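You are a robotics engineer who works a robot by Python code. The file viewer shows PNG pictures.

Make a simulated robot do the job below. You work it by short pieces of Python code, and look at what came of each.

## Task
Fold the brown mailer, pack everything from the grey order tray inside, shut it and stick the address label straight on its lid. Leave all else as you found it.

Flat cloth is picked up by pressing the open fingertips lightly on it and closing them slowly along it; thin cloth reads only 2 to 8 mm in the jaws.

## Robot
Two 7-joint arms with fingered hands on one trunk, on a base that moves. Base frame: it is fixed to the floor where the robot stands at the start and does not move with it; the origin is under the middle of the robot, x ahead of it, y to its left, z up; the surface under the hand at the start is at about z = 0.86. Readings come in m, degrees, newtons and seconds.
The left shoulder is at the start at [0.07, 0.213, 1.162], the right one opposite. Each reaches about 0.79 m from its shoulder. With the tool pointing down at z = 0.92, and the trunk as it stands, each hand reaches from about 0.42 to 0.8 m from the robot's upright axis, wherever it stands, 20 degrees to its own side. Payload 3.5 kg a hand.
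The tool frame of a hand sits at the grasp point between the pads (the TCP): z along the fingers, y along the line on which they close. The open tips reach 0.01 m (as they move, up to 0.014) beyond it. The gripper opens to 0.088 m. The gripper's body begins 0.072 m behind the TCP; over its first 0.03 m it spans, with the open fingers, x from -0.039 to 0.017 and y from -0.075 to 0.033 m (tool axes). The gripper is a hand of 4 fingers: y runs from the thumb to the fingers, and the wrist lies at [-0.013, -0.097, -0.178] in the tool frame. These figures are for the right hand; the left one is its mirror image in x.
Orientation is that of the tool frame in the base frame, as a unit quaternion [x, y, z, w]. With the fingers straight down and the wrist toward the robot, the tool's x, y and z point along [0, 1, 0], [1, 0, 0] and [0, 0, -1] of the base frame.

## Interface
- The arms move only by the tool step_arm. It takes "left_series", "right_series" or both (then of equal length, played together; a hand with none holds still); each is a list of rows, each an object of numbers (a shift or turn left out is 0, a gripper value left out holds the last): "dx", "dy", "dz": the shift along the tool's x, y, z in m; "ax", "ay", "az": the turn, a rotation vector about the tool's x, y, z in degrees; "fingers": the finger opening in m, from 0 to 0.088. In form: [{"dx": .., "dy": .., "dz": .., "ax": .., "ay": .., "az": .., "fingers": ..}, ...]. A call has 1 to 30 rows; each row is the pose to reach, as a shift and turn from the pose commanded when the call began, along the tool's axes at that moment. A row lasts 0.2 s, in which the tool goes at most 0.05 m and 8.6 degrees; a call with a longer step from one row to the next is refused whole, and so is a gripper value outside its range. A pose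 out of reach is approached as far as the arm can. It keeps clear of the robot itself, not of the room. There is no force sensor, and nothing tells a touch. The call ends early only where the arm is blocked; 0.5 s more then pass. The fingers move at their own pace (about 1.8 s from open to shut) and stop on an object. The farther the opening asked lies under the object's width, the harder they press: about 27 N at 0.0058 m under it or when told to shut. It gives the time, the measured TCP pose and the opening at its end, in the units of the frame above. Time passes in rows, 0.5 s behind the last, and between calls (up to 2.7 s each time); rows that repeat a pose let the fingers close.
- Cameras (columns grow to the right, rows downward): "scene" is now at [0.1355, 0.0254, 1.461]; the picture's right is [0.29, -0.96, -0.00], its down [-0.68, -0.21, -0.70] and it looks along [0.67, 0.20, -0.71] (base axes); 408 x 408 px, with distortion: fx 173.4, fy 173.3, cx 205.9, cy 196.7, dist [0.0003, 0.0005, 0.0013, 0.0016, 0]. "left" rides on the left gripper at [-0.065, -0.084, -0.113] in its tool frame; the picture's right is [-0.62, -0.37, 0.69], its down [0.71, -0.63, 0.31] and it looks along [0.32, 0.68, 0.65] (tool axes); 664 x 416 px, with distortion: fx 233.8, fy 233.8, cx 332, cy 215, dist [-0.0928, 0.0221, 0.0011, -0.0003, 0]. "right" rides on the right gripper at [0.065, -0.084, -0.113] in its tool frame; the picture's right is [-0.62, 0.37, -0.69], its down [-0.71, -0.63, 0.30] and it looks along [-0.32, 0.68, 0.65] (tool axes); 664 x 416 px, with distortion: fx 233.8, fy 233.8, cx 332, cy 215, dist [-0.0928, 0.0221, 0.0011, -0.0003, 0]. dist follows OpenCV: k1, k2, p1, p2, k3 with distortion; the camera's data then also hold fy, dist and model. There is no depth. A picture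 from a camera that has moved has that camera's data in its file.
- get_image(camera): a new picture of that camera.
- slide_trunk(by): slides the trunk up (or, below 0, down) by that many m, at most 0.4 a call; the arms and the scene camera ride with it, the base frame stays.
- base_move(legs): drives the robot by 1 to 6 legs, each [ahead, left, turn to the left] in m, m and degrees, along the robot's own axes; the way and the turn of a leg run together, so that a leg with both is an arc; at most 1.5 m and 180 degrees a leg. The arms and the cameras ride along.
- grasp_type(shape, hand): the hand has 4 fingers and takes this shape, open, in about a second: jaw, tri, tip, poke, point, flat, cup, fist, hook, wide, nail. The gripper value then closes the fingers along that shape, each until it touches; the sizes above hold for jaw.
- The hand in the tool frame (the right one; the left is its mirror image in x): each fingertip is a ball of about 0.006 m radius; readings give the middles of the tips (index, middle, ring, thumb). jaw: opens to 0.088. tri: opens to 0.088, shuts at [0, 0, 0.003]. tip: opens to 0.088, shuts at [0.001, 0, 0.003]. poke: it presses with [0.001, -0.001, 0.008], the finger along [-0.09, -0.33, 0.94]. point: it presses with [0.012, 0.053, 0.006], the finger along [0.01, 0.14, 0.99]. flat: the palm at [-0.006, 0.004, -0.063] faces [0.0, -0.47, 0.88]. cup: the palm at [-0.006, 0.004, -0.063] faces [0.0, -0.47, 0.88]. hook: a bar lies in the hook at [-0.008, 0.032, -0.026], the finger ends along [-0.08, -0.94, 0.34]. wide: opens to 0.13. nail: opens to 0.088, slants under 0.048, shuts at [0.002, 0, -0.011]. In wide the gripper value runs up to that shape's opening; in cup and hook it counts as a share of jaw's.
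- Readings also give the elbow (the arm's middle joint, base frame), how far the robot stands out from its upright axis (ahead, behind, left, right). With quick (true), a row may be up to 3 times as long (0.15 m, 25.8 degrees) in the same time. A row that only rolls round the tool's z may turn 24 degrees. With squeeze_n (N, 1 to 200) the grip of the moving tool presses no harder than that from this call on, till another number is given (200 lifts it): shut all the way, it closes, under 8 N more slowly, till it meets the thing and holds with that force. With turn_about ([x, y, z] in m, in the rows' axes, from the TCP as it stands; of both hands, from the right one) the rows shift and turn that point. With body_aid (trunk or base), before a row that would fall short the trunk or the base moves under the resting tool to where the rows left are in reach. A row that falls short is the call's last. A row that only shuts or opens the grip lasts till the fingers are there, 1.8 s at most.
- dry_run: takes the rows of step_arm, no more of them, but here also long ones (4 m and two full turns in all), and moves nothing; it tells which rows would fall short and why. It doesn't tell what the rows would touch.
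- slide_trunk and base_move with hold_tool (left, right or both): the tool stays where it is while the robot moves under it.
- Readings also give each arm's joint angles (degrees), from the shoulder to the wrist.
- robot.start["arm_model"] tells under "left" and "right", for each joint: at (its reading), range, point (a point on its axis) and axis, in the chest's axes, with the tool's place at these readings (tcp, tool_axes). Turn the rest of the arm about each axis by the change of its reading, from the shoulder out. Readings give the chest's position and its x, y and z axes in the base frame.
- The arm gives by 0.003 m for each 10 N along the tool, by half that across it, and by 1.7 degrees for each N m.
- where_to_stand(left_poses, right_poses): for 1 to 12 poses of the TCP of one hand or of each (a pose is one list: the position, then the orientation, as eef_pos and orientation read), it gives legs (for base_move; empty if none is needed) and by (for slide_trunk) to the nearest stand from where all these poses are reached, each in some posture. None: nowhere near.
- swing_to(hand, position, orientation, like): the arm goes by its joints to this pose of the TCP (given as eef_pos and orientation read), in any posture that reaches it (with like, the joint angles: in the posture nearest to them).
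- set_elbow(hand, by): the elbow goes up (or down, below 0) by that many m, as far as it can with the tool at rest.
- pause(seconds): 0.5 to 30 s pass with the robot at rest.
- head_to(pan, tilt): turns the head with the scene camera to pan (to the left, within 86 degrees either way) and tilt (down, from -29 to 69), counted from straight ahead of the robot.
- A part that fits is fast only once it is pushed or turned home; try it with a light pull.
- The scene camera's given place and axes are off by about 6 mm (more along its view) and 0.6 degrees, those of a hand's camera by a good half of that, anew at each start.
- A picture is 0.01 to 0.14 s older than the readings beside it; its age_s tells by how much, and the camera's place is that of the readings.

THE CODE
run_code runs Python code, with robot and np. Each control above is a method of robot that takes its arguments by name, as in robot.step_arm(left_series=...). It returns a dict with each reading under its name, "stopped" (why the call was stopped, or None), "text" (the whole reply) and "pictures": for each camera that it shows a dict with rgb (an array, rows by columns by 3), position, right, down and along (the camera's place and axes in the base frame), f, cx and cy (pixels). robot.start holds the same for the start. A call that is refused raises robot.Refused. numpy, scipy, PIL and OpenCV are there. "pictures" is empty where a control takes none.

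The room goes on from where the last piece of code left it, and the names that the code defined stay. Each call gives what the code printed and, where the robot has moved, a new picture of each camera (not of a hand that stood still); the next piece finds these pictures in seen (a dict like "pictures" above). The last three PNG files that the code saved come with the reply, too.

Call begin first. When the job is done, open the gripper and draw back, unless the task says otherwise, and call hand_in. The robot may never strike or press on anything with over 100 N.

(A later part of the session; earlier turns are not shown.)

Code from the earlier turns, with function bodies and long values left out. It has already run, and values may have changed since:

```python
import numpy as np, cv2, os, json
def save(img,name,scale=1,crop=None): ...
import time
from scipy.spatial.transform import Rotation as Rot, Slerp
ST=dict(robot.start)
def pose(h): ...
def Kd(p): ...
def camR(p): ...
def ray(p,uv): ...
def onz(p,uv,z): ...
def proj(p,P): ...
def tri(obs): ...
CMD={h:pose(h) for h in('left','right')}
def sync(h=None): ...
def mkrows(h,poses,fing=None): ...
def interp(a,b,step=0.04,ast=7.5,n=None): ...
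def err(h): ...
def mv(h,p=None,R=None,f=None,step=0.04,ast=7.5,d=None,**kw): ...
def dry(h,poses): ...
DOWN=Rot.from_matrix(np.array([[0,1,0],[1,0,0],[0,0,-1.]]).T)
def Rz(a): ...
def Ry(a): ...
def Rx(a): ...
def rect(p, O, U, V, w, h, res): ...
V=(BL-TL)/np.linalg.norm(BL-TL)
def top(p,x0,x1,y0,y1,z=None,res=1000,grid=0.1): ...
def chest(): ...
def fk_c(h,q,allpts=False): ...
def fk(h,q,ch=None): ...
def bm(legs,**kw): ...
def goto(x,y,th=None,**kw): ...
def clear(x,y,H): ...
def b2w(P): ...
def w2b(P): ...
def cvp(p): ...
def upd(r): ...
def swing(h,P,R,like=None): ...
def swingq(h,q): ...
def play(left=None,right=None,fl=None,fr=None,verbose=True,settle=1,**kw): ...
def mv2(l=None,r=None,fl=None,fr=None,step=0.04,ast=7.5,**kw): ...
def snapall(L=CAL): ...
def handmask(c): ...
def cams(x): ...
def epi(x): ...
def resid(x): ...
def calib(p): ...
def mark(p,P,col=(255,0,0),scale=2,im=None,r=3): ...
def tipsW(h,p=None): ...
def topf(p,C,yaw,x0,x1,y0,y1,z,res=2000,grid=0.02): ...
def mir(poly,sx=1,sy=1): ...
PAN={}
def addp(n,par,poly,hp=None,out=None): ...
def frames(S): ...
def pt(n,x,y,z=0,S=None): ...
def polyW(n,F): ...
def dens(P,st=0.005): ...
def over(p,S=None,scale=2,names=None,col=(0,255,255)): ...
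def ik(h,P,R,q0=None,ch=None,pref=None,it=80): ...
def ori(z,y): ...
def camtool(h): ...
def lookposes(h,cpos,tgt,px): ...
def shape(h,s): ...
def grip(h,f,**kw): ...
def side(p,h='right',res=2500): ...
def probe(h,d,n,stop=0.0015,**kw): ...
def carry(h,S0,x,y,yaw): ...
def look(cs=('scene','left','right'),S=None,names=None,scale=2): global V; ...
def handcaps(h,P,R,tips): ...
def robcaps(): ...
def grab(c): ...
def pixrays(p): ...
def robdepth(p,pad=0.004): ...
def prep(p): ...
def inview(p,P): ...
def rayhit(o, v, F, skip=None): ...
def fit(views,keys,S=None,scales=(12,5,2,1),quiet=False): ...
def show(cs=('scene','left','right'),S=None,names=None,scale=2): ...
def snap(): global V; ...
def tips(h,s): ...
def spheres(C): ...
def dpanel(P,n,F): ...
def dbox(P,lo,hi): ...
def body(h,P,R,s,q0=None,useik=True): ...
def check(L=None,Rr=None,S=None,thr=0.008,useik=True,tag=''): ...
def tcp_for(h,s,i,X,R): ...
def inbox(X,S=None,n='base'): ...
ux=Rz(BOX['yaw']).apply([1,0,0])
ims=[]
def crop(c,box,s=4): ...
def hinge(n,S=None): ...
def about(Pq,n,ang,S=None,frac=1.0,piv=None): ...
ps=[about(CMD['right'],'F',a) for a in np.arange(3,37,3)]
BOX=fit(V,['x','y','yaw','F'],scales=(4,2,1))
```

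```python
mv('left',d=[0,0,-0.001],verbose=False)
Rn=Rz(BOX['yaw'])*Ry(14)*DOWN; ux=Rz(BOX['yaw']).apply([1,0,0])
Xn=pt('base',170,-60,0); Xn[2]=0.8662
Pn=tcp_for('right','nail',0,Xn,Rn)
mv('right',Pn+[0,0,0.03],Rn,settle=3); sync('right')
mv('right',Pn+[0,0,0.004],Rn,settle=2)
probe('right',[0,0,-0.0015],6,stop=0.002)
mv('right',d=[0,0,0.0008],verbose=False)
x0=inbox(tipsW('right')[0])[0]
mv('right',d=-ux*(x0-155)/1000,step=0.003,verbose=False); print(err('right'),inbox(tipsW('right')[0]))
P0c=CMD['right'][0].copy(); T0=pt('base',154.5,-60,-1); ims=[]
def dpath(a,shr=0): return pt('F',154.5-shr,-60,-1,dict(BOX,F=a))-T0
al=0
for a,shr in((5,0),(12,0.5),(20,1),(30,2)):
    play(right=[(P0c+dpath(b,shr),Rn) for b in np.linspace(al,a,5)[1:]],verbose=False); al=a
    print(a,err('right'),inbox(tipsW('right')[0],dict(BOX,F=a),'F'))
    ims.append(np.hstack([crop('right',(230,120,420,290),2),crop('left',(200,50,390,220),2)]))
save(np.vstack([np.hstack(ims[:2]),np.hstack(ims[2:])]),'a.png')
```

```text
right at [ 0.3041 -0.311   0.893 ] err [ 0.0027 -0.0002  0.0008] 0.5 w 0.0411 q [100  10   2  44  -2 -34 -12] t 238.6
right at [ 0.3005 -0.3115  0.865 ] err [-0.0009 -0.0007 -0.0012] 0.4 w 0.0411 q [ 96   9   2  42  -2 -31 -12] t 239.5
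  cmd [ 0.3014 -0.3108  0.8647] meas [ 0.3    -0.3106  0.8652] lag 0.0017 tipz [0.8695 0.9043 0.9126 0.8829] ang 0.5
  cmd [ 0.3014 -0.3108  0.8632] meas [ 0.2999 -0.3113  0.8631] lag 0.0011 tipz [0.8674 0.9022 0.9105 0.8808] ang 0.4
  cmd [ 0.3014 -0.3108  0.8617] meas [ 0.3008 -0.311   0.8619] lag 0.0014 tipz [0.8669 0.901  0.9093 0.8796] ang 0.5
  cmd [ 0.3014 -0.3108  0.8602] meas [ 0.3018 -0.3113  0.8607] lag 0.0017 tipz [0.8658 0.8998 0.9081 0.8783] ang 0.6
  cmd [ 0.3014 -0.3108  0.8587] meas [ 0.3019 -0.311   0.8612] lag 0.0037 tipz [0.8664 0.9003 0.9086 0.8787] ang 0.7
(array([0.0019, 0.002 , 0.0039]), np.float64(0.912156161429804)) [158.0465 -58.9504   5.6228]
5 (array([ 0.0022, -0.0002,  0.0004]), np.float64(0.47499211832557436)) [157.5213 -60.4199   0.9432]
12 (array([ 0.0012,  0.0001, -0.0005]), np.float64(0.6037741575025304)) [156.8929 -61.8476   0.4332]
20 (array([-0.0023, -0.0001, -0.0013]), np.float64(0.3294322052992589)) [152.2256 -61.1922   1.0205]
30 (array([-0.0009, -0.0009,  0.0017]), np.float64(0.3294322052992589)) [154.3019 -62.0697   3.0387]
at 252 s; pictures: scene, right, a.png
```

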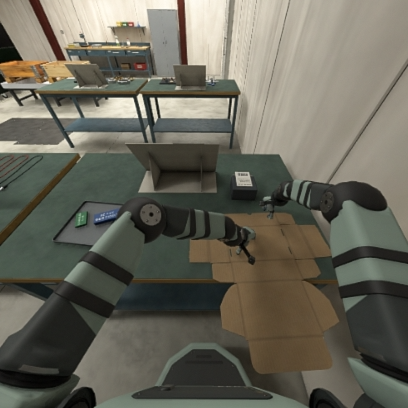

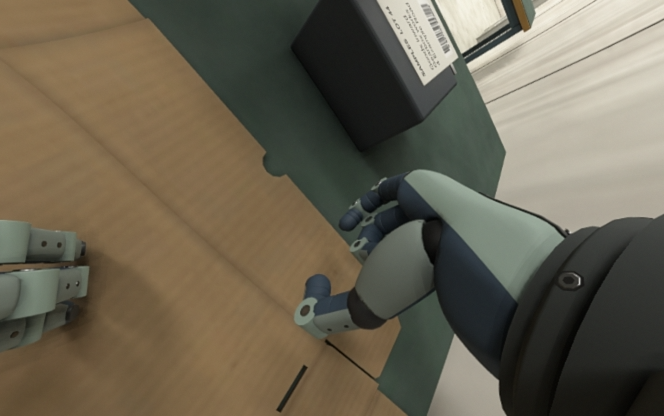

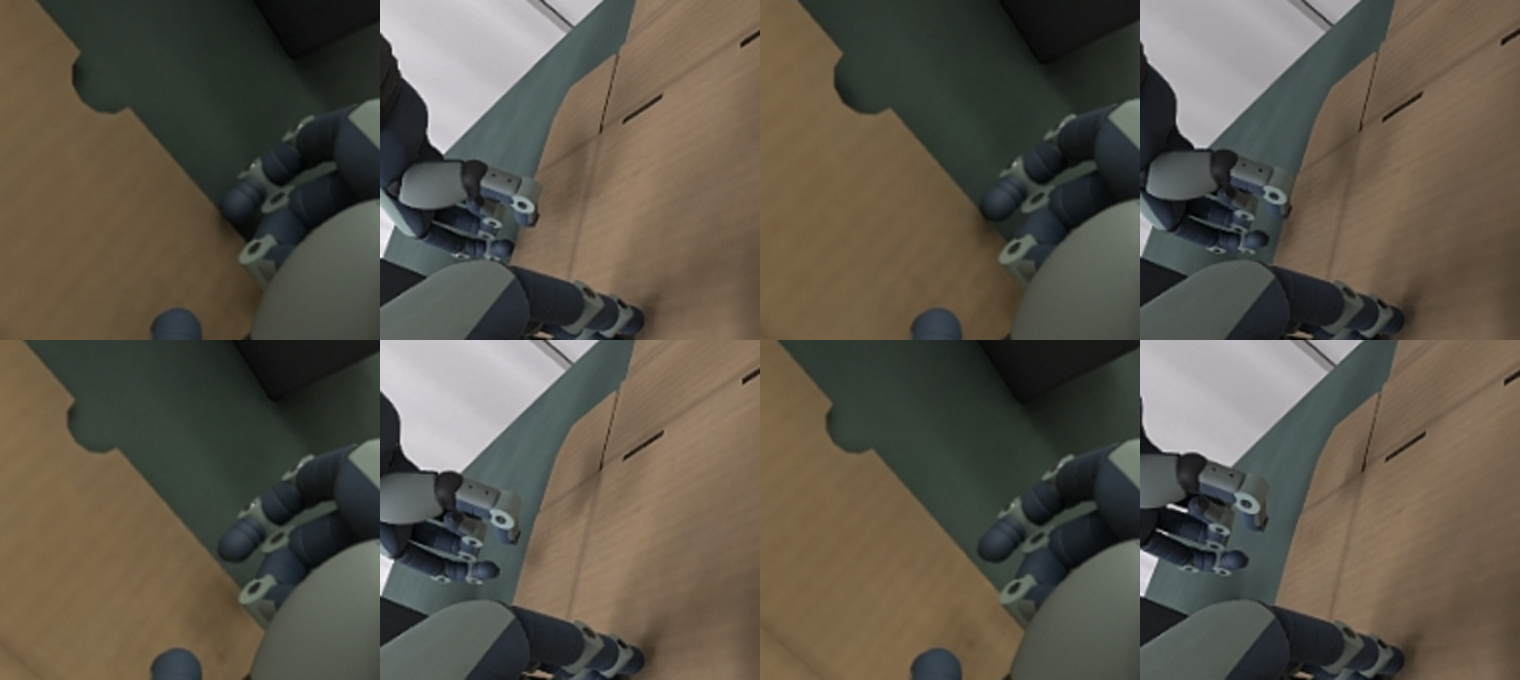

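```python
import inspect
mv2((CMD['left'][0]+[0,0,0.04],None),(CMD['right'][0]+[0,0,0.03],None)); sync()
mv2(([0.08,0.08,1.04],DOWN),([0.08,-0.22,1.04],DOWN)); sync()
snap(); BOX['F']=0; BOX=fit(V,['x','y','yaw','F'],scales=(8,3,1))
goto(-0.40,0.22,-50)
def fdir(yaw,pitch,roll=0,ft=(0,0.45,0.89)):
    # tool orientation whose finger direction ft points at (yaw,pitch up); roll 0 = palm down
    a=np.degrees(np.arctan2(ft[1],ft[2])); return Rz(yaw)*Ry(-pitch)*Rx(roll)*Ry(-(90-a))*DOWN
print(fdir(0,0).apply([0,0.45,0.89]))
def Bpush(a):
    S=dict(BOX,B=a); r=np.interp(a,[20,50],[93,62]); pitch=np.interp(a,[0,25,50,90,140],[16,8,-8,-30,-50]); yaw=np.interp(a,[0,90],[-60,-35])
    R=fdir(BOX['yaw']+yaw,pitch); X=pt('B',-79.5-r,75,-9,S); return tcp_for('right','point',0,X,R),R
Rl=Rz(-80)*Ry(-1.2)*DOWN; HOLD=(pt('base',0,135,8.5),Rl,0.088)
for a in(-10,0,20,35,50,70,90,110,130): check(HOLD,(*Bpush(a),'point'),dict(BOX,B=max(a,0)),tag=a)
```

```text
left at [ 0.135  -0.2024  0.906 ] err [ 0.     -0.0017 -0.001 ] 0.2 w 0.0855 q [102 -12  54  77  29   9 -41] t 255.8
right at [ 0.2729 -0.3136  0.9254] err [-0.0021 -0.001  -0.0007] 0.3 w 0.0409 q [112  10   0  64  -2 -26 -13] t 255.8
left at [0.0778 0.0796 1.039 ] err [-0.0022 -0.0004 -0.001 ] 0.2 w 0.0855 q [134  26  56 131  62  15  10] t 258.7
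right at [ 0.0771 -0.2197  1.0371] err [-0.0029  0.0003 -0.0029] 0.4 w 0.0409 q [158   2   7 135   8  14   3] t 258.7
fit {'x': 0.1532, 'y': -0.26, 'yaw': 2.8, 'F': -0.1} med 0.4 n 656
base [np.float64(-0.3999), np.float64(0.221), -49.5] None [] [0.511, 0.265, 0.389, 0.275] 262.8
[ 0.9973  0.     -0.    ]
-10 L q[98, 32, 43, 76, 14, -3, -67]  m55 i2-base:-0 m2-base:-0 r2-base:3 t2-Sp:-3 i2-table:2 m2-table:2 r2-table:5 t2-table:-0 | R q[38, -22, 11, 14, 0, 94, -26] UNREACH 0.028 m1  | hh i2-i2:160
0 L q[98, 32, 43, 76, 14, -3, -67]  m55 i2-base:-0 m2-base:-0 r2-base:3 t2-Sp:-3 i2-table:2 m2-table:2 r2-table:5 t2-table:-0 | R q[34, -23, 9, 4, 0, 90, -27] UNREACH 0.014 m0 i1-L:-5 i2-L:-4 i1-Dp:-1 i2-Dp:1 | hh i2-i2:161
20 L q[98, 32, 43, 76, 14, -3, -67]  m55 i2-base:-0 m2-base:-0 r2-base:3 t2-Sp:-3 i2-table:2 m2-table:2 r2-table:5 t2-table:-0 | R q[53, -23, 27, 36, 59, 101, 25]  m0 i1-L:-0 i2-L:-0 i1-Dp:4 i2-Dp:5 | hh i1-i2:157
35 L q[98, 32, 43, 76, 14, -3, -67]  m55 i2-base:-0 m2-base:-0 r2-base:3 t2-Sp:-3 i2-table:2 m2-table:2 r2-table:5 t2-table:-0 | R q[63, -21, 33, 51, 69, 98, 32]  m2 i2-B:-0 i1-L:3 i2-L:-0 | hh i1-i2:134
50 L q[98, 32, 43, 76, 14, -3, -67]  m55 i2-base:-0 m2-base:-0 r2-base:3 t2-Sp:-3 i2-table:2 m2-table:2 r2-table:5 t2-table:-0 | R q[75, -20, 32, 67, 63, 87, 27]  m3 i2-B:-1 i1-L:6 i2-L:2 | hh i1-i2:112
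70 L q[98, 32, 43, 76, 14, -3, -67]  m55 i2-base:-0 m2-base:-0 r2-base:3 t2-Sp:-3 i2-table:2 m2-table:2 r2-table:5 t2-table:-0 | R q[92, -19, 29, 84, 46, 74, 17]  m4 i2-B:-0 i2-L:4 | hh i1-i2:95
90 L q[98, 32, 43, 76, 14, -3, -67]  m55 i2-base:-0 m2-base:-0 r2-base:3 t2-Sp:-3 i2-table:2 m2-table:2 r2-table:5 t2-table:-0 | R q[103, -15, 28, 90, 22, 58, -3]  m8 i2-B:-0 i2-L:6 | hh i1-i2:75
110 L q[98, 32, 43, 76, 14, -3, -67]  m55 i2-base:-0 m2-base:-0 r2-base:3 t2-Sp:-3 wrist-Dp:7 wrist2-Dp:-1 i2-table:2 m2-table:2 r2-table:5 t2-table:-0 | R q[104, -14, 33, 85, 24, 44, -6]  m9 i2-B:-0 i2-L:7 | hh i1-i2:55
130 L q[98, 32, 43, 76, 14, -3, -67]  m55 i2-base:-0 m2-base:-0 r2-base:3 t2-Sp:-3 i1-L:1 pi-L:-4 pm-L:7 i1-Dp:1 pi-Dp:-12 pm-Dp:-12 pr-Dp:-5 t1-Dp:-13 wrist-Dp:-4 wrist2-Dp:-6 i2-table:2 m2-table:2 r2-table:5 t2-table:-0 | R q[104, -16, 35, 77, 26, 29, -8]  m7 i2-B:-1 i2-L:8 | hh i1-i2:35
at 263 s; pictures: scene, right, left
```

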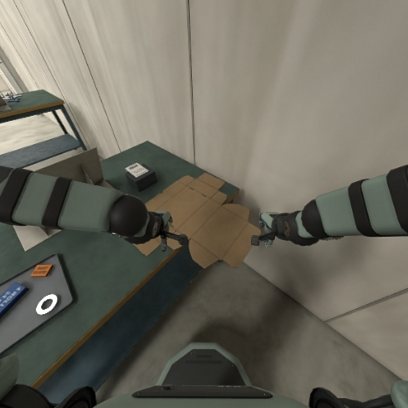

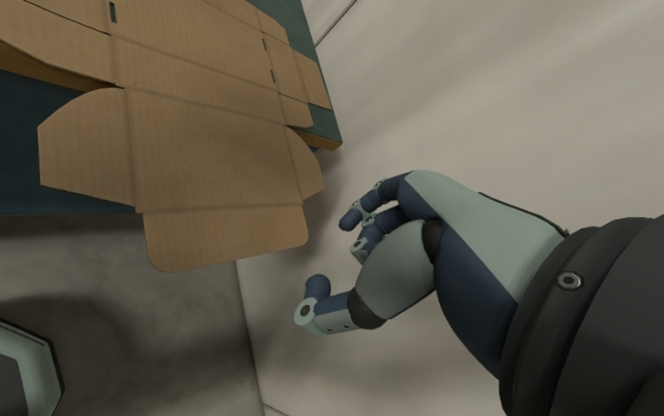

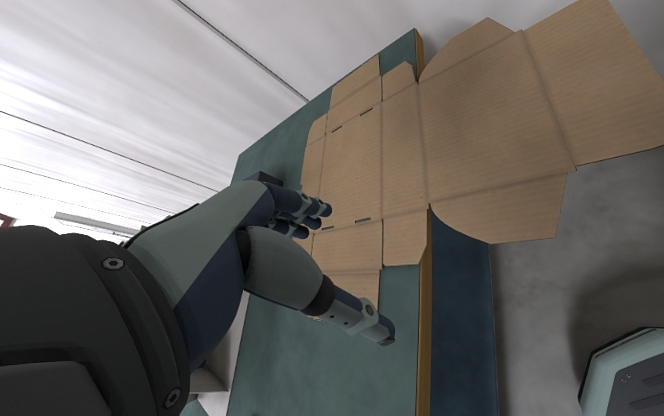

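```python
def chest_at(x,y,H,z): return np.array([x,y,z]),Rz(H).as_matrix()
QN=np.array([125,15,10,95,0,0,0.])
def standscore(st,Lp,Rp):
    ch=chest_at(*st); worst=99
    for h,ps in(('left',Lp),('right',Rp)):
        q=QN.copy()
        for i,(P,R) in enumerate(ps):
            q,e,m=ik(h,P,R,q,ch,it=45 if i==0 else 26); worst=min(worst,m-2000*e)
            if worst<-30: return worst
    return worst
def beststand(Lp,Rp,st0,lim=None,steps=(0.08,0.08,15,0.06),rounds=3):
    st=np.array(st0,float); b=standscore(st,Lp,Rp); stp=np.array(steps,float)
    for r in range(rounds):
        imp=True
        while imp and b<24:
            imp=False
            for i in range(4):
                if stp[i]==0: continue
                for s in(1,-1):
                    t=st.copy(); t[i]+=s*stp[i]
                    if t[3]>1.27 or t[3]<1.04 or t[0]>-0.25 or (lim and not lim(t)): continue
                    c=standscore(t,Lp,Rp)
                    if c>b+0.3: st,b,imp=t,c,True; break
        stp/=2
    return st,b
def stand(x,y,H,z=None):
    if z is not None and z>ST['chest position'][2]+0.005: upd(robot.slide_trunk(by=float(z-ST['chest position'][2]))); sync()
    goto(x,y,H)
    if z is not None and z<ST['chest position'][2]-0.005: upd(robot.slide_trunk(by=float(z-ST['chest position'][2]))); sync()
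    print('chest',ST['chest position'])
HOLD=(pt('base',5,140,8.5),Rl,0.088)
t=time.time(); print(beststand([HOLD[:2]],[Bpush(a) for a in(-10,25,50,90,115)],(-0.38,0.25,-30,1.1)),time.time()-t)
```

```text
(array([ -0.46,   0.29, -45.  ,   1.04]), np.float64(8.108302845285396)) 4.972931623458862
at 263 s; pictures: none, as the robot has not moved
```

```python
mv2((CMD['left'][0]+[0.03,-0.03,0.10],None),(CMD['right'][0]+[0.0,0.0,0.10],None),verbose=False)
stand(-0.46,0.29,-45,1.05)
shape('right','point')
print(pose('left')[0],pose('right')[0])
snap(); BOX=fit(V,['x','y','yaw'],scales=(4,2,1))
HOLD=(pt('base',5,140,8.5),Rl,0.088)
Pb,Rb=Bpush(-14); back=Rb.apply([0,0.45,0.89])
W1=(Pb-0.16*back*[1,1,0]+[0,0,0.0],Rb)
W0=(W1[0]+[0,0,0.14],fdir(-55,-25))
for w in (W0,W1,(Pb,Rb)): check(HOLD,(*w,'point')); print(w[0])
print(dry('right',[W0,W1,(Pb,Rb)]+[Bpush(a) for a in range(0,121,15)])[:600])
```

```text
base [np.float64(-0.4648), np.float64(0.2894), -44.7] None [] [0.552, 0.265, 0.398, 0.387] 266.8
chest [-0.4589  0.2907  1.0502]
[-0.0328  0.0304  0.9761] [-0.2772 -0.157   0.9753]
fit {'x': 0.1532, 'y': -0.26, 'yaw': 2.7} med 0.6 n 831
 L q[102, 7, 43, 28, 24, -41, -66]  m26 i2-base:-0 m2-base:-0 r2-base:3 t2-Sp:-3 t2-Rp:5 i2-table:2 m2-table:2 r2-table:5 t2-table:-0 | R q[136, -23, 52, 118, 84, 27, 61] UNREACH 0.014 m0  | hh upper-fore:80
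[-0.1154 -0.0631  0.9159]
 L q[102, 7, 43, 28, 24, -41, -66]  m26 i2-base:-0 m2-base:-0 r2-base:3 t2-Sp:-3 t2-Rp:5 i2-table:2 m2-table:2 r2-table:5 t2-table:-0 | R q[80, -9, 36, 83, 10, 115, -30] UNREACH 0.095 m0  | hh cam-i2:207
[-0.1154 -0.0631  0.7759]
 L q[102, 7, 43, 28, 24, -41, -66]  m26 i2-base:-0 m2-base:-0 r2-base:3 t2-Sp:-3 t2-Rp:5 i2-table:2 m2-table:2 r2-table:5 t2-table:-0 | R q[66, -22, 29, 31, 63, 91, 23]  m1  | hh i2-i2:165
[-0.0325 -0.1922  0.7759]
right hand would fall short: row 1, 2, 3, 4, 5, 6, 7 (row 1: the arm would meet the robot's body; short by 0.029 m and 6.0 degrees; another posture of the arm reaches the last pose; with body_aid the robot looks for a place from which the rows are in reach)
right fingertips at the last pose, as now bent (base frame): [[1.104, 0.176, 0.92], [1.18, 0.161, 0.935], [1.189, 0.171, 0.939], [1.135, 0.156, 0.929]]
at 271 s; pictures: scene, right, left
```

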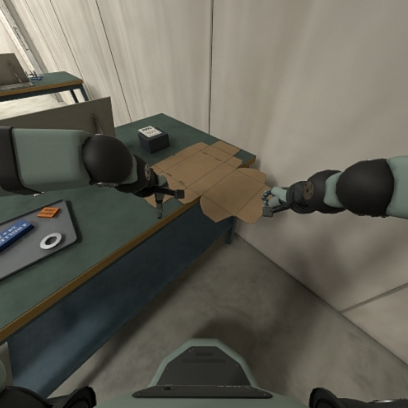

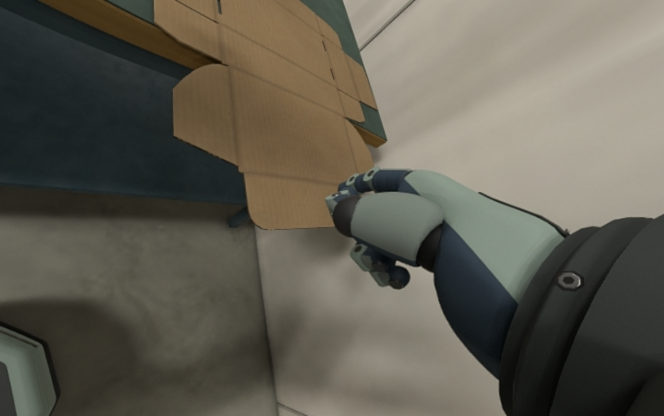

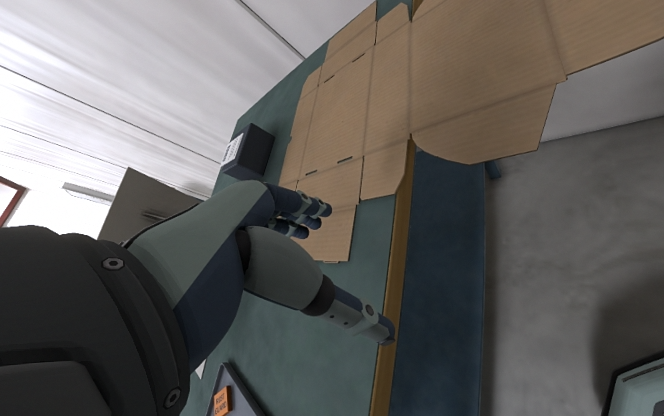

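```python
def pp(h,X,yaw,pitch,roll=0,s='point'):
    R=fdir(yaw,pitch,roll); return tcp_for(h,s,0,X,R),R
def chain(h,ws,step=0.04,ast=7.5,start=None):
    out=[]; a=start or CMD[h]
    for w in ws: out+=interp(a,w,step,ast); a=w
    return out
def dry(h,poses):
    r=robot.dry_run(**{h+'_series':mkrows(h,poses)}); return r['text'].split('\n')[0][:400]
ws=[pp('right',[-0.29,-0.25,0.92],-62,-45),pp('right',[-0.28,-0.27,0.79],-68,-10),pp('right',[-0.15,-0.23,0.81],-62,8),Bpush(-14)]
for w in chain('right',ws,0.07,15): check(HOLD,(*w,'point'),tag=w[0])
print(dry('right',ws+[Bpush(a) for a in range(0,121,15)]))
```

```text
[-0.3011 -0.1834  0.9385] L q[102, 7, 43, 28, 24, -41, -66]  m26 i2-base:-0 m2-base:-0 r2-base:3 t2-Sp:-3 t2-Rp:5 i2-table:2 m2-table:2 r2-table:5 t2-table:-0 | R q[163, 28, 26, 139, 44, 16, 6]  m5  | hh upper-cam:294
[-0.325  -0.21    0.9012] L q[102, 7, 43, 28, 24, -41, -66]  m26 i2-base:-0 m2-base:-0 r2-base:3 t2-Sp:-3 t2-Rp:5 i2-table:2 m2-table:2 r2-table:5 t2-table:-0 | R q[155, 18, 17, 144, 44, 38, 24]  m0  | hh upper-upper:316
[-0.3177 -0.2218  0.8491] L q[102, 7, 43, 28, 24, -41, -66]  m26 i2-base:-0 m2-base:-0 r2-base:3 t2-Sp:-3 t2-Rp:5 i2-table:2 m2-table:2 r2-table:5 t2-table:-0 | R q[127, -14, 9, 141, 71, 56, 84]  m3  | hh upper-fore:266
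[-0.3104 -0.2335  0.797 ] L q[102, 7, 43, 28, 24, -41, -66]  m26 i2-base:-0 m2-base:-0 r2-base:3 t2-Sp:-3 t2-Rp:5 i2-table:2 m2-table:2 r2-table:5 t2-table:-0 | R q[106, -23, 0, 127, 84, 50, 104] UNREACH 0.038 m0  | hh upper-upper:216
[-0.3031 -0.2452  0.745 ] L q[102, 7, 43, 28, 24, -41, -66]  m26 i2-base:-0 m2-base:-0 r2-base:3 t2-Sp:-3 t2-Rp:5 i2-table:2 m2-table:2 r2-table:5 t2-table:-0 | R q[90, -23, -8, 107, 84, 45, 103] UNREACH 0.083 m0  | hh upper-upper:226
[-0.2357 -0.2333  0.7512] L q[102, 7, 43, 28, 24, -41, -66]  m26 i2-base:-0 m2-base:-0 r2-base:3 t2-Sp:-3 t2-Rp:5 i2-table:2 m2-table:2 r2-table:5 t2-table:-0 | R q[88, -23, -5, 91, 84, 47, 91] UNREACH 0.109 m0  | hh upper-upper:226
[-0.1683 -0.2214  0.7574] L q[102, 7, 43, 28, 24, -41, -66]  m26 i2-base:-0 m2-base:-0 r2-base:3 t2-Sp:-3 t2-Rp:5 i2-table:2 m2-table:2 r2-table:5 t2-table:-0 | R q[36, -23, -24, 2, 84, 43, 50] UNREACH 0.096 m0  | hh upper-upper:287
[-0.123  -0.2117  0.7636] L q[102, 7, 43, 28, 24, -41, -66]  m26 i2-base:-0 m2-base:-0 r2-base:3 t2-Sp:-3 t2-Rp:5 i2-table:2 m2-table:2 r2-table:5 t2-table:-0 | R q[65, -3, 56, 50, 84, 115, 36] UNREACH 0.023 m0  | hh i2-i2:256
[-0.0778 -0.2019  0.7697] L q[102, 7, 43, 28, 24, -41, -66]  m26 i2-base:-0 m2-base:-0 r2-base:3 t2-Sp:-3 t2-Rp:5 i2-table:2 m2-table:2 r2-table:5 t2-table:-0 | R q[66, -11, 50, 43, 81, 110, 36]  m3  | hh i2-i2:210
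[-0.0325 -0.1922  0.7759] L q[102, 7, 43, 28, 24, -41, -66]  m26 i2-base:-0 m2-base:-0 r2-base:3 t2-Sp:-3 t2-Rp:5 i2-table:2 m2-table:2 r2-table:5 t2-table:-0 | R q[66, -22, 29, 31, 63, 91, 23]  m1  | hh i2-i2:165
right hand would fall short: row 1, 2, 3, 4, 5, 6, 7, 8, 9 (row 1: joint 4 at its end (1 is at the shoulder); short by 0.006 m and 1.0 degrees; another posture of the arm reaches the last pose; with body_aid the robot looks for a place from which the rows are in reach)
at 271 s; pictures: scene
```

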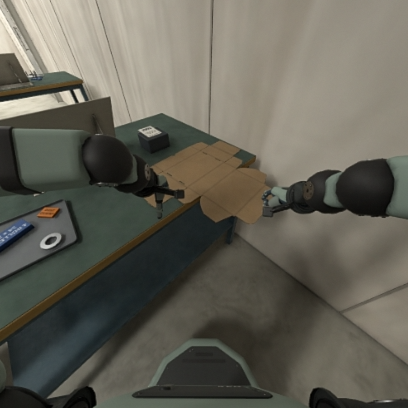

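```python
FT=(0,0.73,0.69)
def Bpush(a):
    S=dict(BOX,B=a); r=np.interp(a,[15,55],[112,62]); pitch=np.interp(a,[0,25,50,90,140],[6,0,-15,-35,-50]); yaw=np.interp(a,[0,90],[-60,-30])
    R=fdir(BOX['yaw']+yaw,pitch,0,FT); X=pt('B',-79.5-r,np.interp(a,[0,60],[70,50]),-9,S); return tcp_for('right','flat',1,X,R),R
for a in(-12,0,15,35,55,70,90,110): check(HOLD,(*Bpush(a),'flat'),dict(BOX,B=max(a,0)),tag=a)
```

```text
-12 L q[102, 7, 43, 28, 24, -41, -66]  m26 i2-base:-0 m2-base:-0 r2-base:3 t2-Sp:-3 t2-Rp:5 i2-table:2 m2-table:2 r2-table:5 t2-table:-0 | R q[87, -23, 31, 67, 84, 60, 48] UNREACH 0.005 m0  | hh t2-t2:168
0 L q[102, 7, 43, 28, 24, -41, -66]  m26 i2-base:-0 m2-base:-0 r2-base:3 t2-Sp:-3 t2-Rp:5 i2-table:2 m2-table:2 r2-table:5 t2-table:-0 | R q[93, -23, 31, 74, 84, 56, 50] UNREACH 0.014 m0 i1-L:-3 i2-L:-3 m1-L:4 m2-L:-0 r1-L:-3 r2-L:-2 i1-Dp:-5 i2-Dp:-4 m1-Dp:6 r1-Dp:2 r2-Dp:7 | hh t2-t2:167
15 L q[102, 7, 43, 28, 24, -41, -66]  m26 i2-base:-0 m2-base:-0 r2-base:3 t2-Sp:-3 t2-Rp:5 i2-table:2 m2-table:2 r2-table:5 t2-table:-0 | R q[103, -20, 32, 88, 82, 56, 52]  m2 i1-L:-4 i2-L:-3 m1-L:8 m2-L:-1 r1-L:5 r2-L:6 i1-Dp:-4 i2-Dp:-3 | hh cam-t2:154
35 L q[102, 7, 43, 28, 24, -41, -66]  m26 i2-base:-0 m2-base:-0 r2-base:3 t2-Sp:-3 t2-Rp:5 i2-table:2 m2-table:2 r2-table:5 t2-table:-0 | R q[116, -10, 36, 96, 54, 51, 23]  m13 i2-B:-0 m2-B:7 t2-B:4 t2-eBp:5 i1-L:-2 i2-L:-3 m2-L:-0 i1-Dp:4 i2-Dp:6 t2-Dp:2 | hh cam-t2:124
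55 L q[102, 7, 43, 28, 24, -41, -66]  m26 i2-base:-0 m2-base:-0 r2-base:3 t2-Sp:-3 t2-Rp:5 i2-table:2 m2-table:2 r2-table:5 t2-table:-0 | R q[123, -5, 35, 93, 32, 33, 2]  m18 i2-B:-4 m2-B:-0 t2-B:0 t2-eBp:0 i1-L:3 i2-L:-1 m2-L:6 t2-L:5 t2-Dp:7 | hh cam-t2:109
70 L q[102, 7, 43, 28, 24, -41, -66]  m26 i2-base:-0 m2-base:-0 r2-base:3 t2-Sp:-3 t2-Rp:5 i2-table:2 m2-table:2 r2-table:5 t2-table:-0 | R q[126, -2, 34, 90, 25, 18, -7]  m21 i2-B:-4 m2-B:-0 t2-B:4 t2-eBp:5 i2-L:1 m2-L:7 t2-L:5 t2-Dp:5 | hh i1-i2:100
90 L q[102, 7, 43, 28, 24, -41, -66]  m26 i2-base:-0 m2-base:-0 r2-base:3 t2-Sp:-3 t2-Rp:5 i2-table:2 m2-table:2 r2-table:5 t2-table:-0 | R q[127, -2, 33, 78, 21, -3, -17]  m21 i2-B:-2 m2-B:-1 i2-L:3 m2-L:7 | hh i1-i2:83
110 L q[102, 7, 43, 28, 24, -41, -66]  m26 i2-base:-0 m2-base:-0 r2-base:3 t2-Sp:-3 t2-Rp:5 wrist2-Dp:5 i2-table:2 m2-table:2 r2-table:5 t2-table:-0 | R q[123, -7, 33, 64, 24, -18, -18]  m16 i2-B:-1 m2-B:-0 i2-L:4 m2-L:8 | hh pi-t2:62
at 271 s; pictures: none, as the robot has not moved
```

```python
t=time.time()
for st0 in [(-0.45,0.36,-45,1.12),(-0.48,0.28,-25,1.12),(-0.40,0.42,-55,1.18)]:
    print(beststand([HOLD[:2]],[Bpush(a) for a in(-12,10,35,70,110)],st0),time.time()-t)
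```

```text
(array([ -0.37,   0.36, -48.75,   1.06]), np.float64(19.020559386109454)) 4.310196161270142
(array([ -0.4 ,   0.28, -40.  ,   1.21]), np.float64(15.754127178453748)) 10.477385759353638
(array([ -0.32,   0.42, -55.  ,   1.18]), np.float64(13.273553290441903)) 14.30620265007019
at 271 s; pictures: none, as the robot has not moved
```

```python
off=0.2*np.array([-0.545,0.84,0])
stand(-0.37+off[0],0.36+off[1],-49,1.06)
shape('right','flat')
Pb,Rb=Bpush(-14)
ws=[(Pb+off+[0,0,0.07],fdir(-57,-20,0,FT)),(Pb+off,Rb)]
print(pose('left')[0],pose('right')[0],ws[0][0]); print(dry('right',ws))
for w in chain('right',ws,0.1,20): check(None,(*w,'flat'),tag=w[0])
```

```text
base [np.float64(-0.4793), np.float64(0.5281), -48.9] None [] [0.553, 0.265, 0.398, 0.387] 274.5
chest [-0.4742  0.5269  1.0573]
[-0.0636  0.238   0.9864] [-0.3215  0.069   0.9844] [-0.1628  0.0124  0.8207]
every row is in reach
[-0.2689  0.0502  0.9299] R q[153, 17, 30, 127, 37, 14, 5]  m17 
[-0.2158  0.0313  0.8753] R q[139, 3, 27, 118, 36, 28, 16]  m26 
[-0.1628  0.0124  0.8207] R q[121, -3, 30, 103, 46, 38, 22]  m20 
[-0.1628  0.0124  0.7857] R q[107, -8, 30, 98, 65, 57, 40]  m15 
[-0.1628  0.0124  0.7507] R q[90, -23, 13, 83, 84, 58, 70] UNREACH 0.002 m0
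at 275 s; pictures: scene, right, left
```

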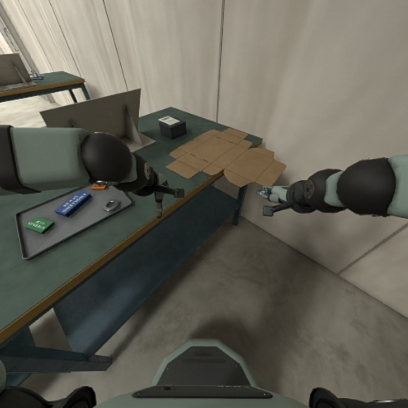

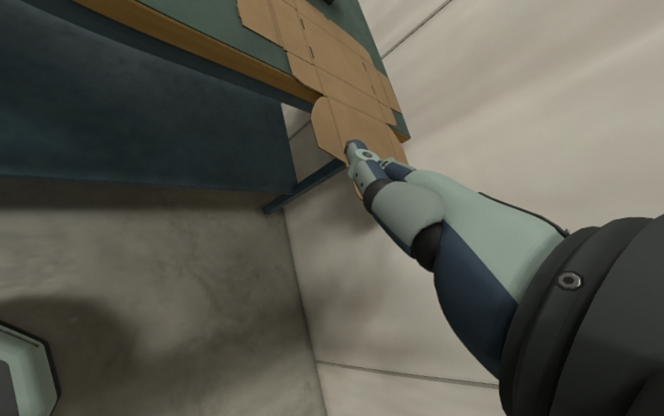

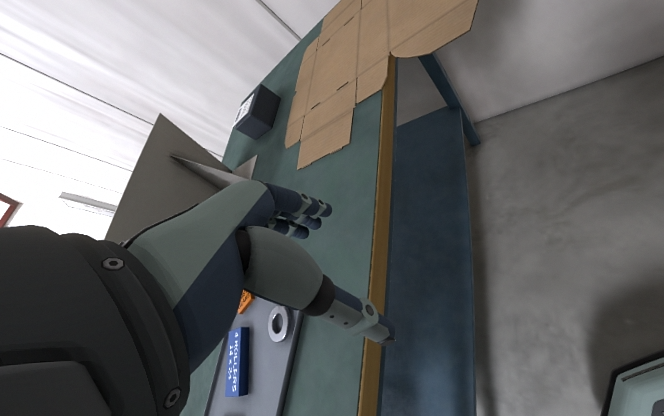

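```python
r=play(right=chain('right',ws),settle=2)
if r['ok']:
    goto(-0.37,0.36,None); print(pose('right')[0],Pb,tipsW('right'))
    r=mv('left',HOLD[0]+[0,0,0.05],HOLD[1],settle=3); sync()
    snap(); BOX=fit(V,['x','y','yaw'],scales=(4,2,1))
    mv('left',[HOLD[0][0],HOLD[0][1],0.8675],HOLD[1],step=0.012,settle=2)
    print(dry('right',[Bpush(a) for a in range(-10,116,8)]))
```

```text
right at [-0.1618  0.0122  0.7508] err [ 0.001  -0.0002  0.0001] 0.3 w 0.0807 q [83  8 52 88 70 92 20] t 279.6
base [np.float64(-0.3701), np.float64(0.3624), -48.6] None [] [0.644, 0.265, 0.399, 0.3] 282.0
[-0.0552 -0.1537  0.7525] [-0.0538 -0.1556  0.7507] [[-0.0269 -0.1793  0.8266]
 [-0.038  -0.1962  0.8312]
 [-0.0585 -0.2007  0.828 ]
 [-0.0248 -0.1358  0.8129]]
left at [ 0.1514 -0.1194  0.9201] err [-0.0002  0.0005  0.0001] 0.2 w 0.0855 q [113   6  46  46  30 -30 -55] t 284.8
fit {'x': 0.1538, 'y': -0.2593, 'yaw': 3.1} med 0.54 n 756
left at [ 0.1513 -0.1194  0.8705] err [-0.0003  0.0005  0.003 ] 0.6 w 0.0879 q [108   7  46  48  26 -25 -55] t 286.6
every row is in reach
at 287 s; pictures: scene, right, left
```

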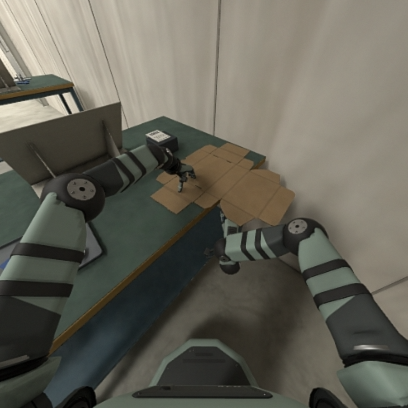

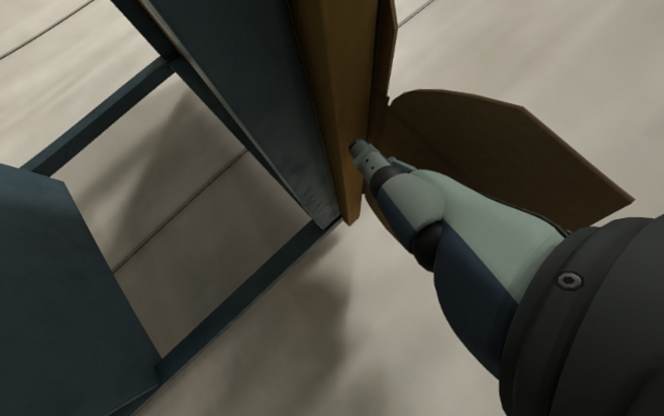

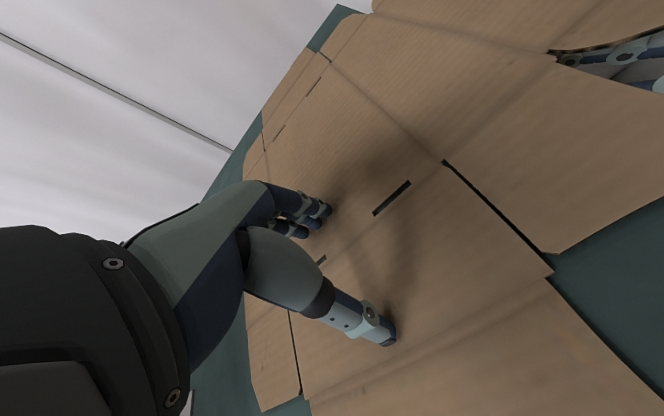

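```python
print(ST['right_elbow'])
for a in(10,30,50): check(None,(*Bpush(a),'flat'),dict(BOX,B=a),thr=0.02,tag=a)
sync('right'); play(right=[Bpush(a) for a in np.arange(-11,46,4)])
snap(); BOX['B']=47; BOX=fit(V,['x','y','yaw','B','L'],scales=(6,3,1)); show(('scene','left'))
```

```text
[-0.3067 -0.0606  1.0048]
10 R q[96, 11, 46, 101, 63, 85, 15]  m21 i1-L:-5 i2-L:-4 m1-L:7 m2-L:-1 r1-L:2 r2-L:3 t2-L:19 i1-Dp:-5 i2-Dp:-4 pi-Dp:11 m1-Dp:9 m2-Dp:12 pm-Dp:13 r1-Dp:9 r2-Dp:14 pr-Dp:16 t2-Dp:10
30 R q[118, -2, 24, 107, 37, 65, 16]  m21 i2-B:5 m2-B:12 t2-B:7 t2-eBp:8 i1-L:-2 i2-L:-3 m1-L:11 m2-L:-0 r1-L:12 r2-L:13 t2-L:11 i1-Dp:2 i2-Dp:4 pi-Dp:18 m1-Dp:18 t2-Dp:3
50 R q[128, -1, 17, 105, 11, 42, -3]  m22 i1-B:15 i2-B:-4 m2-B:-0 r2-B:17 t2-B:-0 t2-eBp:-0 i1-L:1 i2-L:-2 m1-L:15 m2-L:2 r1-L:20 r2-L:17 t2-L:4 i1-Dp:12 i2-Dp:15 t2-Dp:4
right at [-0.0341 -0.1615  0.8503] err [-0.0022 -0.0003 -0.0004] 0.6 w 0.0807 q [129 -10  12 108  14  48  11] t 290.2
fit {'x': 0.1695, 'y': -0.2637, 'yaw': 7.2, 'B': 43.9, 'L': -6.4} med 0.72 n 704
at 291 s; pictures: scene, right, left, a.png, b.png
```

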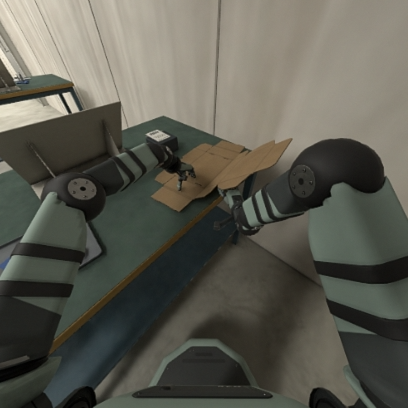

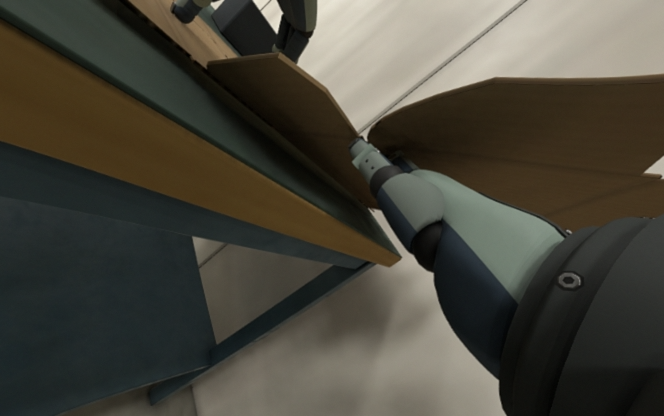

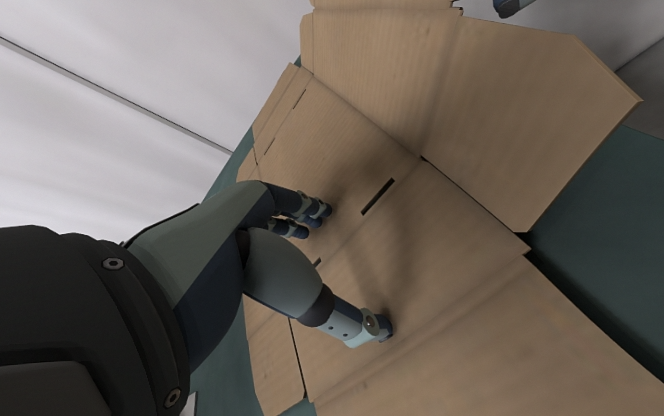

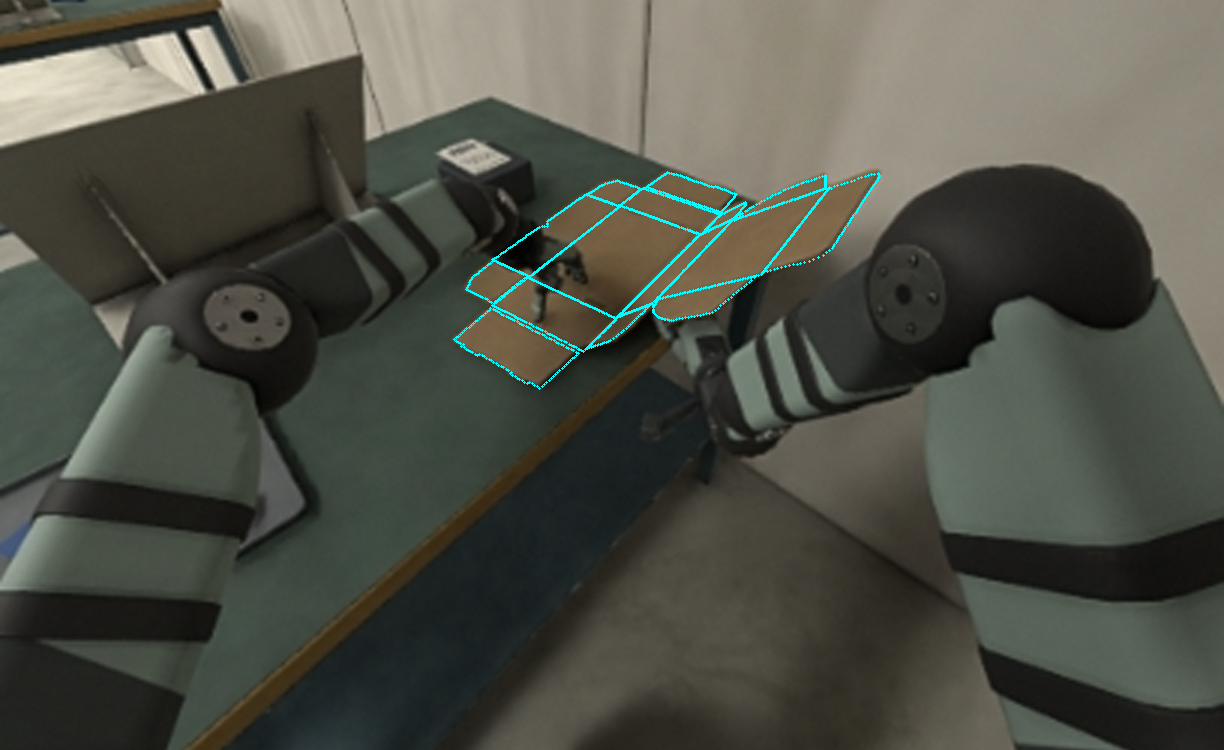

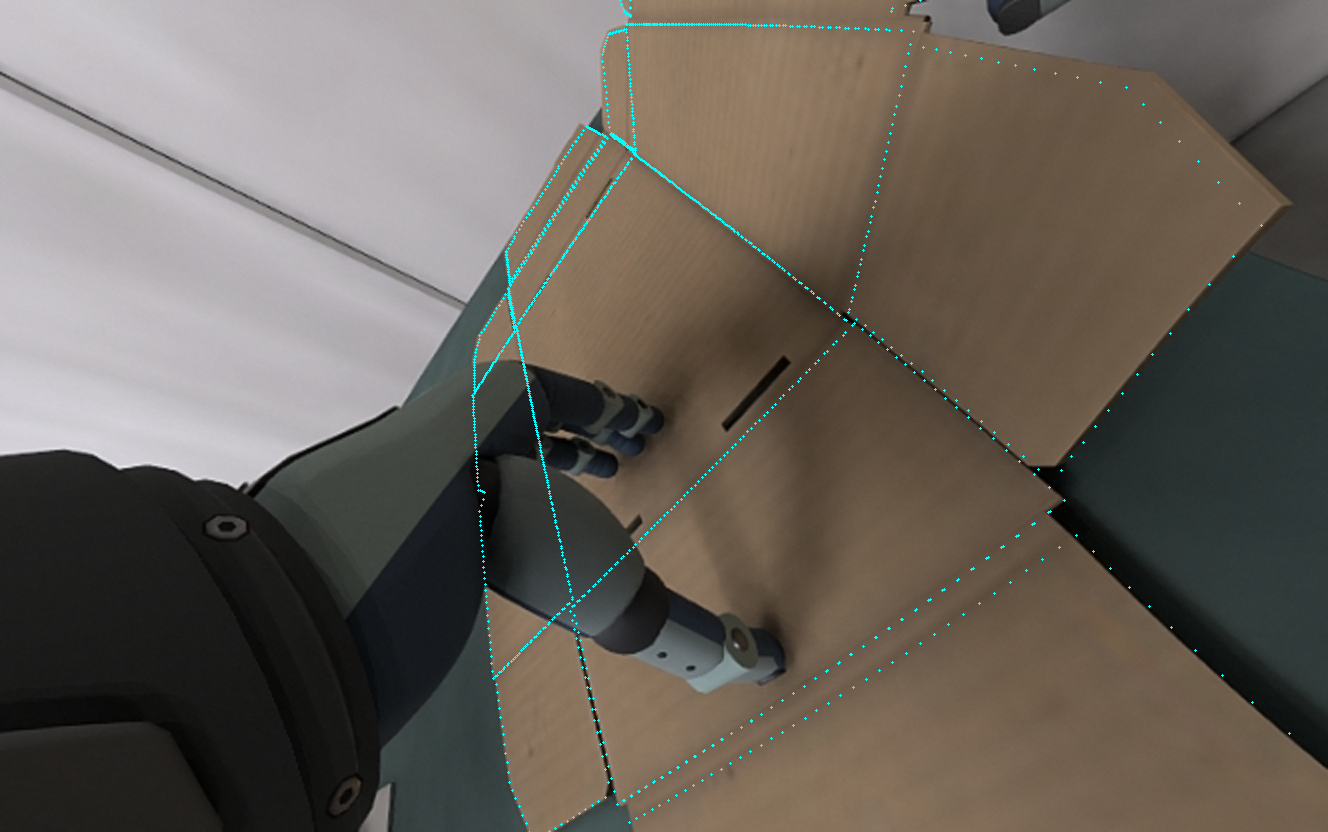

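```python
BOX=fit(V,['x','y','z','rx','ry','yaw','B','L'],scales=(3,1)); print(err('left'),ST['left_fingertips'])
mv('right',d=[-0.035,0,-0.035],step=0.01)
snap(); S=dict(BOX,z=0.8615,rx=0,ry=0,B=25); BOX=fit(V,['x','y','yaw','B','L'],S,scales=(15,8,3,1)); show(('scene','left'))
```

```text
fit {'x': 0.1703, 'y': -0.2624, 'z': 0.8645, 'rx': 0.0, 'ry': 1.5, 'yaw': 7.3, 'B': 38.8, 'L': -1.8} med 0.49 n 699
(array([ 0.0008, -0.0026,  0.0058]), np.float64(0.39122250958642346)) [[-0.0052, 0.0486, 0.0022], [0.0095, 0.0491, 0.0027], [0.0229, 0.0498, -0.0006], [0.0011, -0.0484, 0.0006]]
right at [-0.0672 -0.1611  0.8137] err [-0.0003  0.0001 -0.002 ] 0.3 w 0.0 q [124  -9   7 112   9  56   8] t 294.7
fit {'x': 0.1701, 'y': -0.2613, 'yaw': 7.5, 'B': 15.1, 'L': -0.7} med 0.51 n 637
at 295 s; pictures: scene, right, a.png, b.png
```

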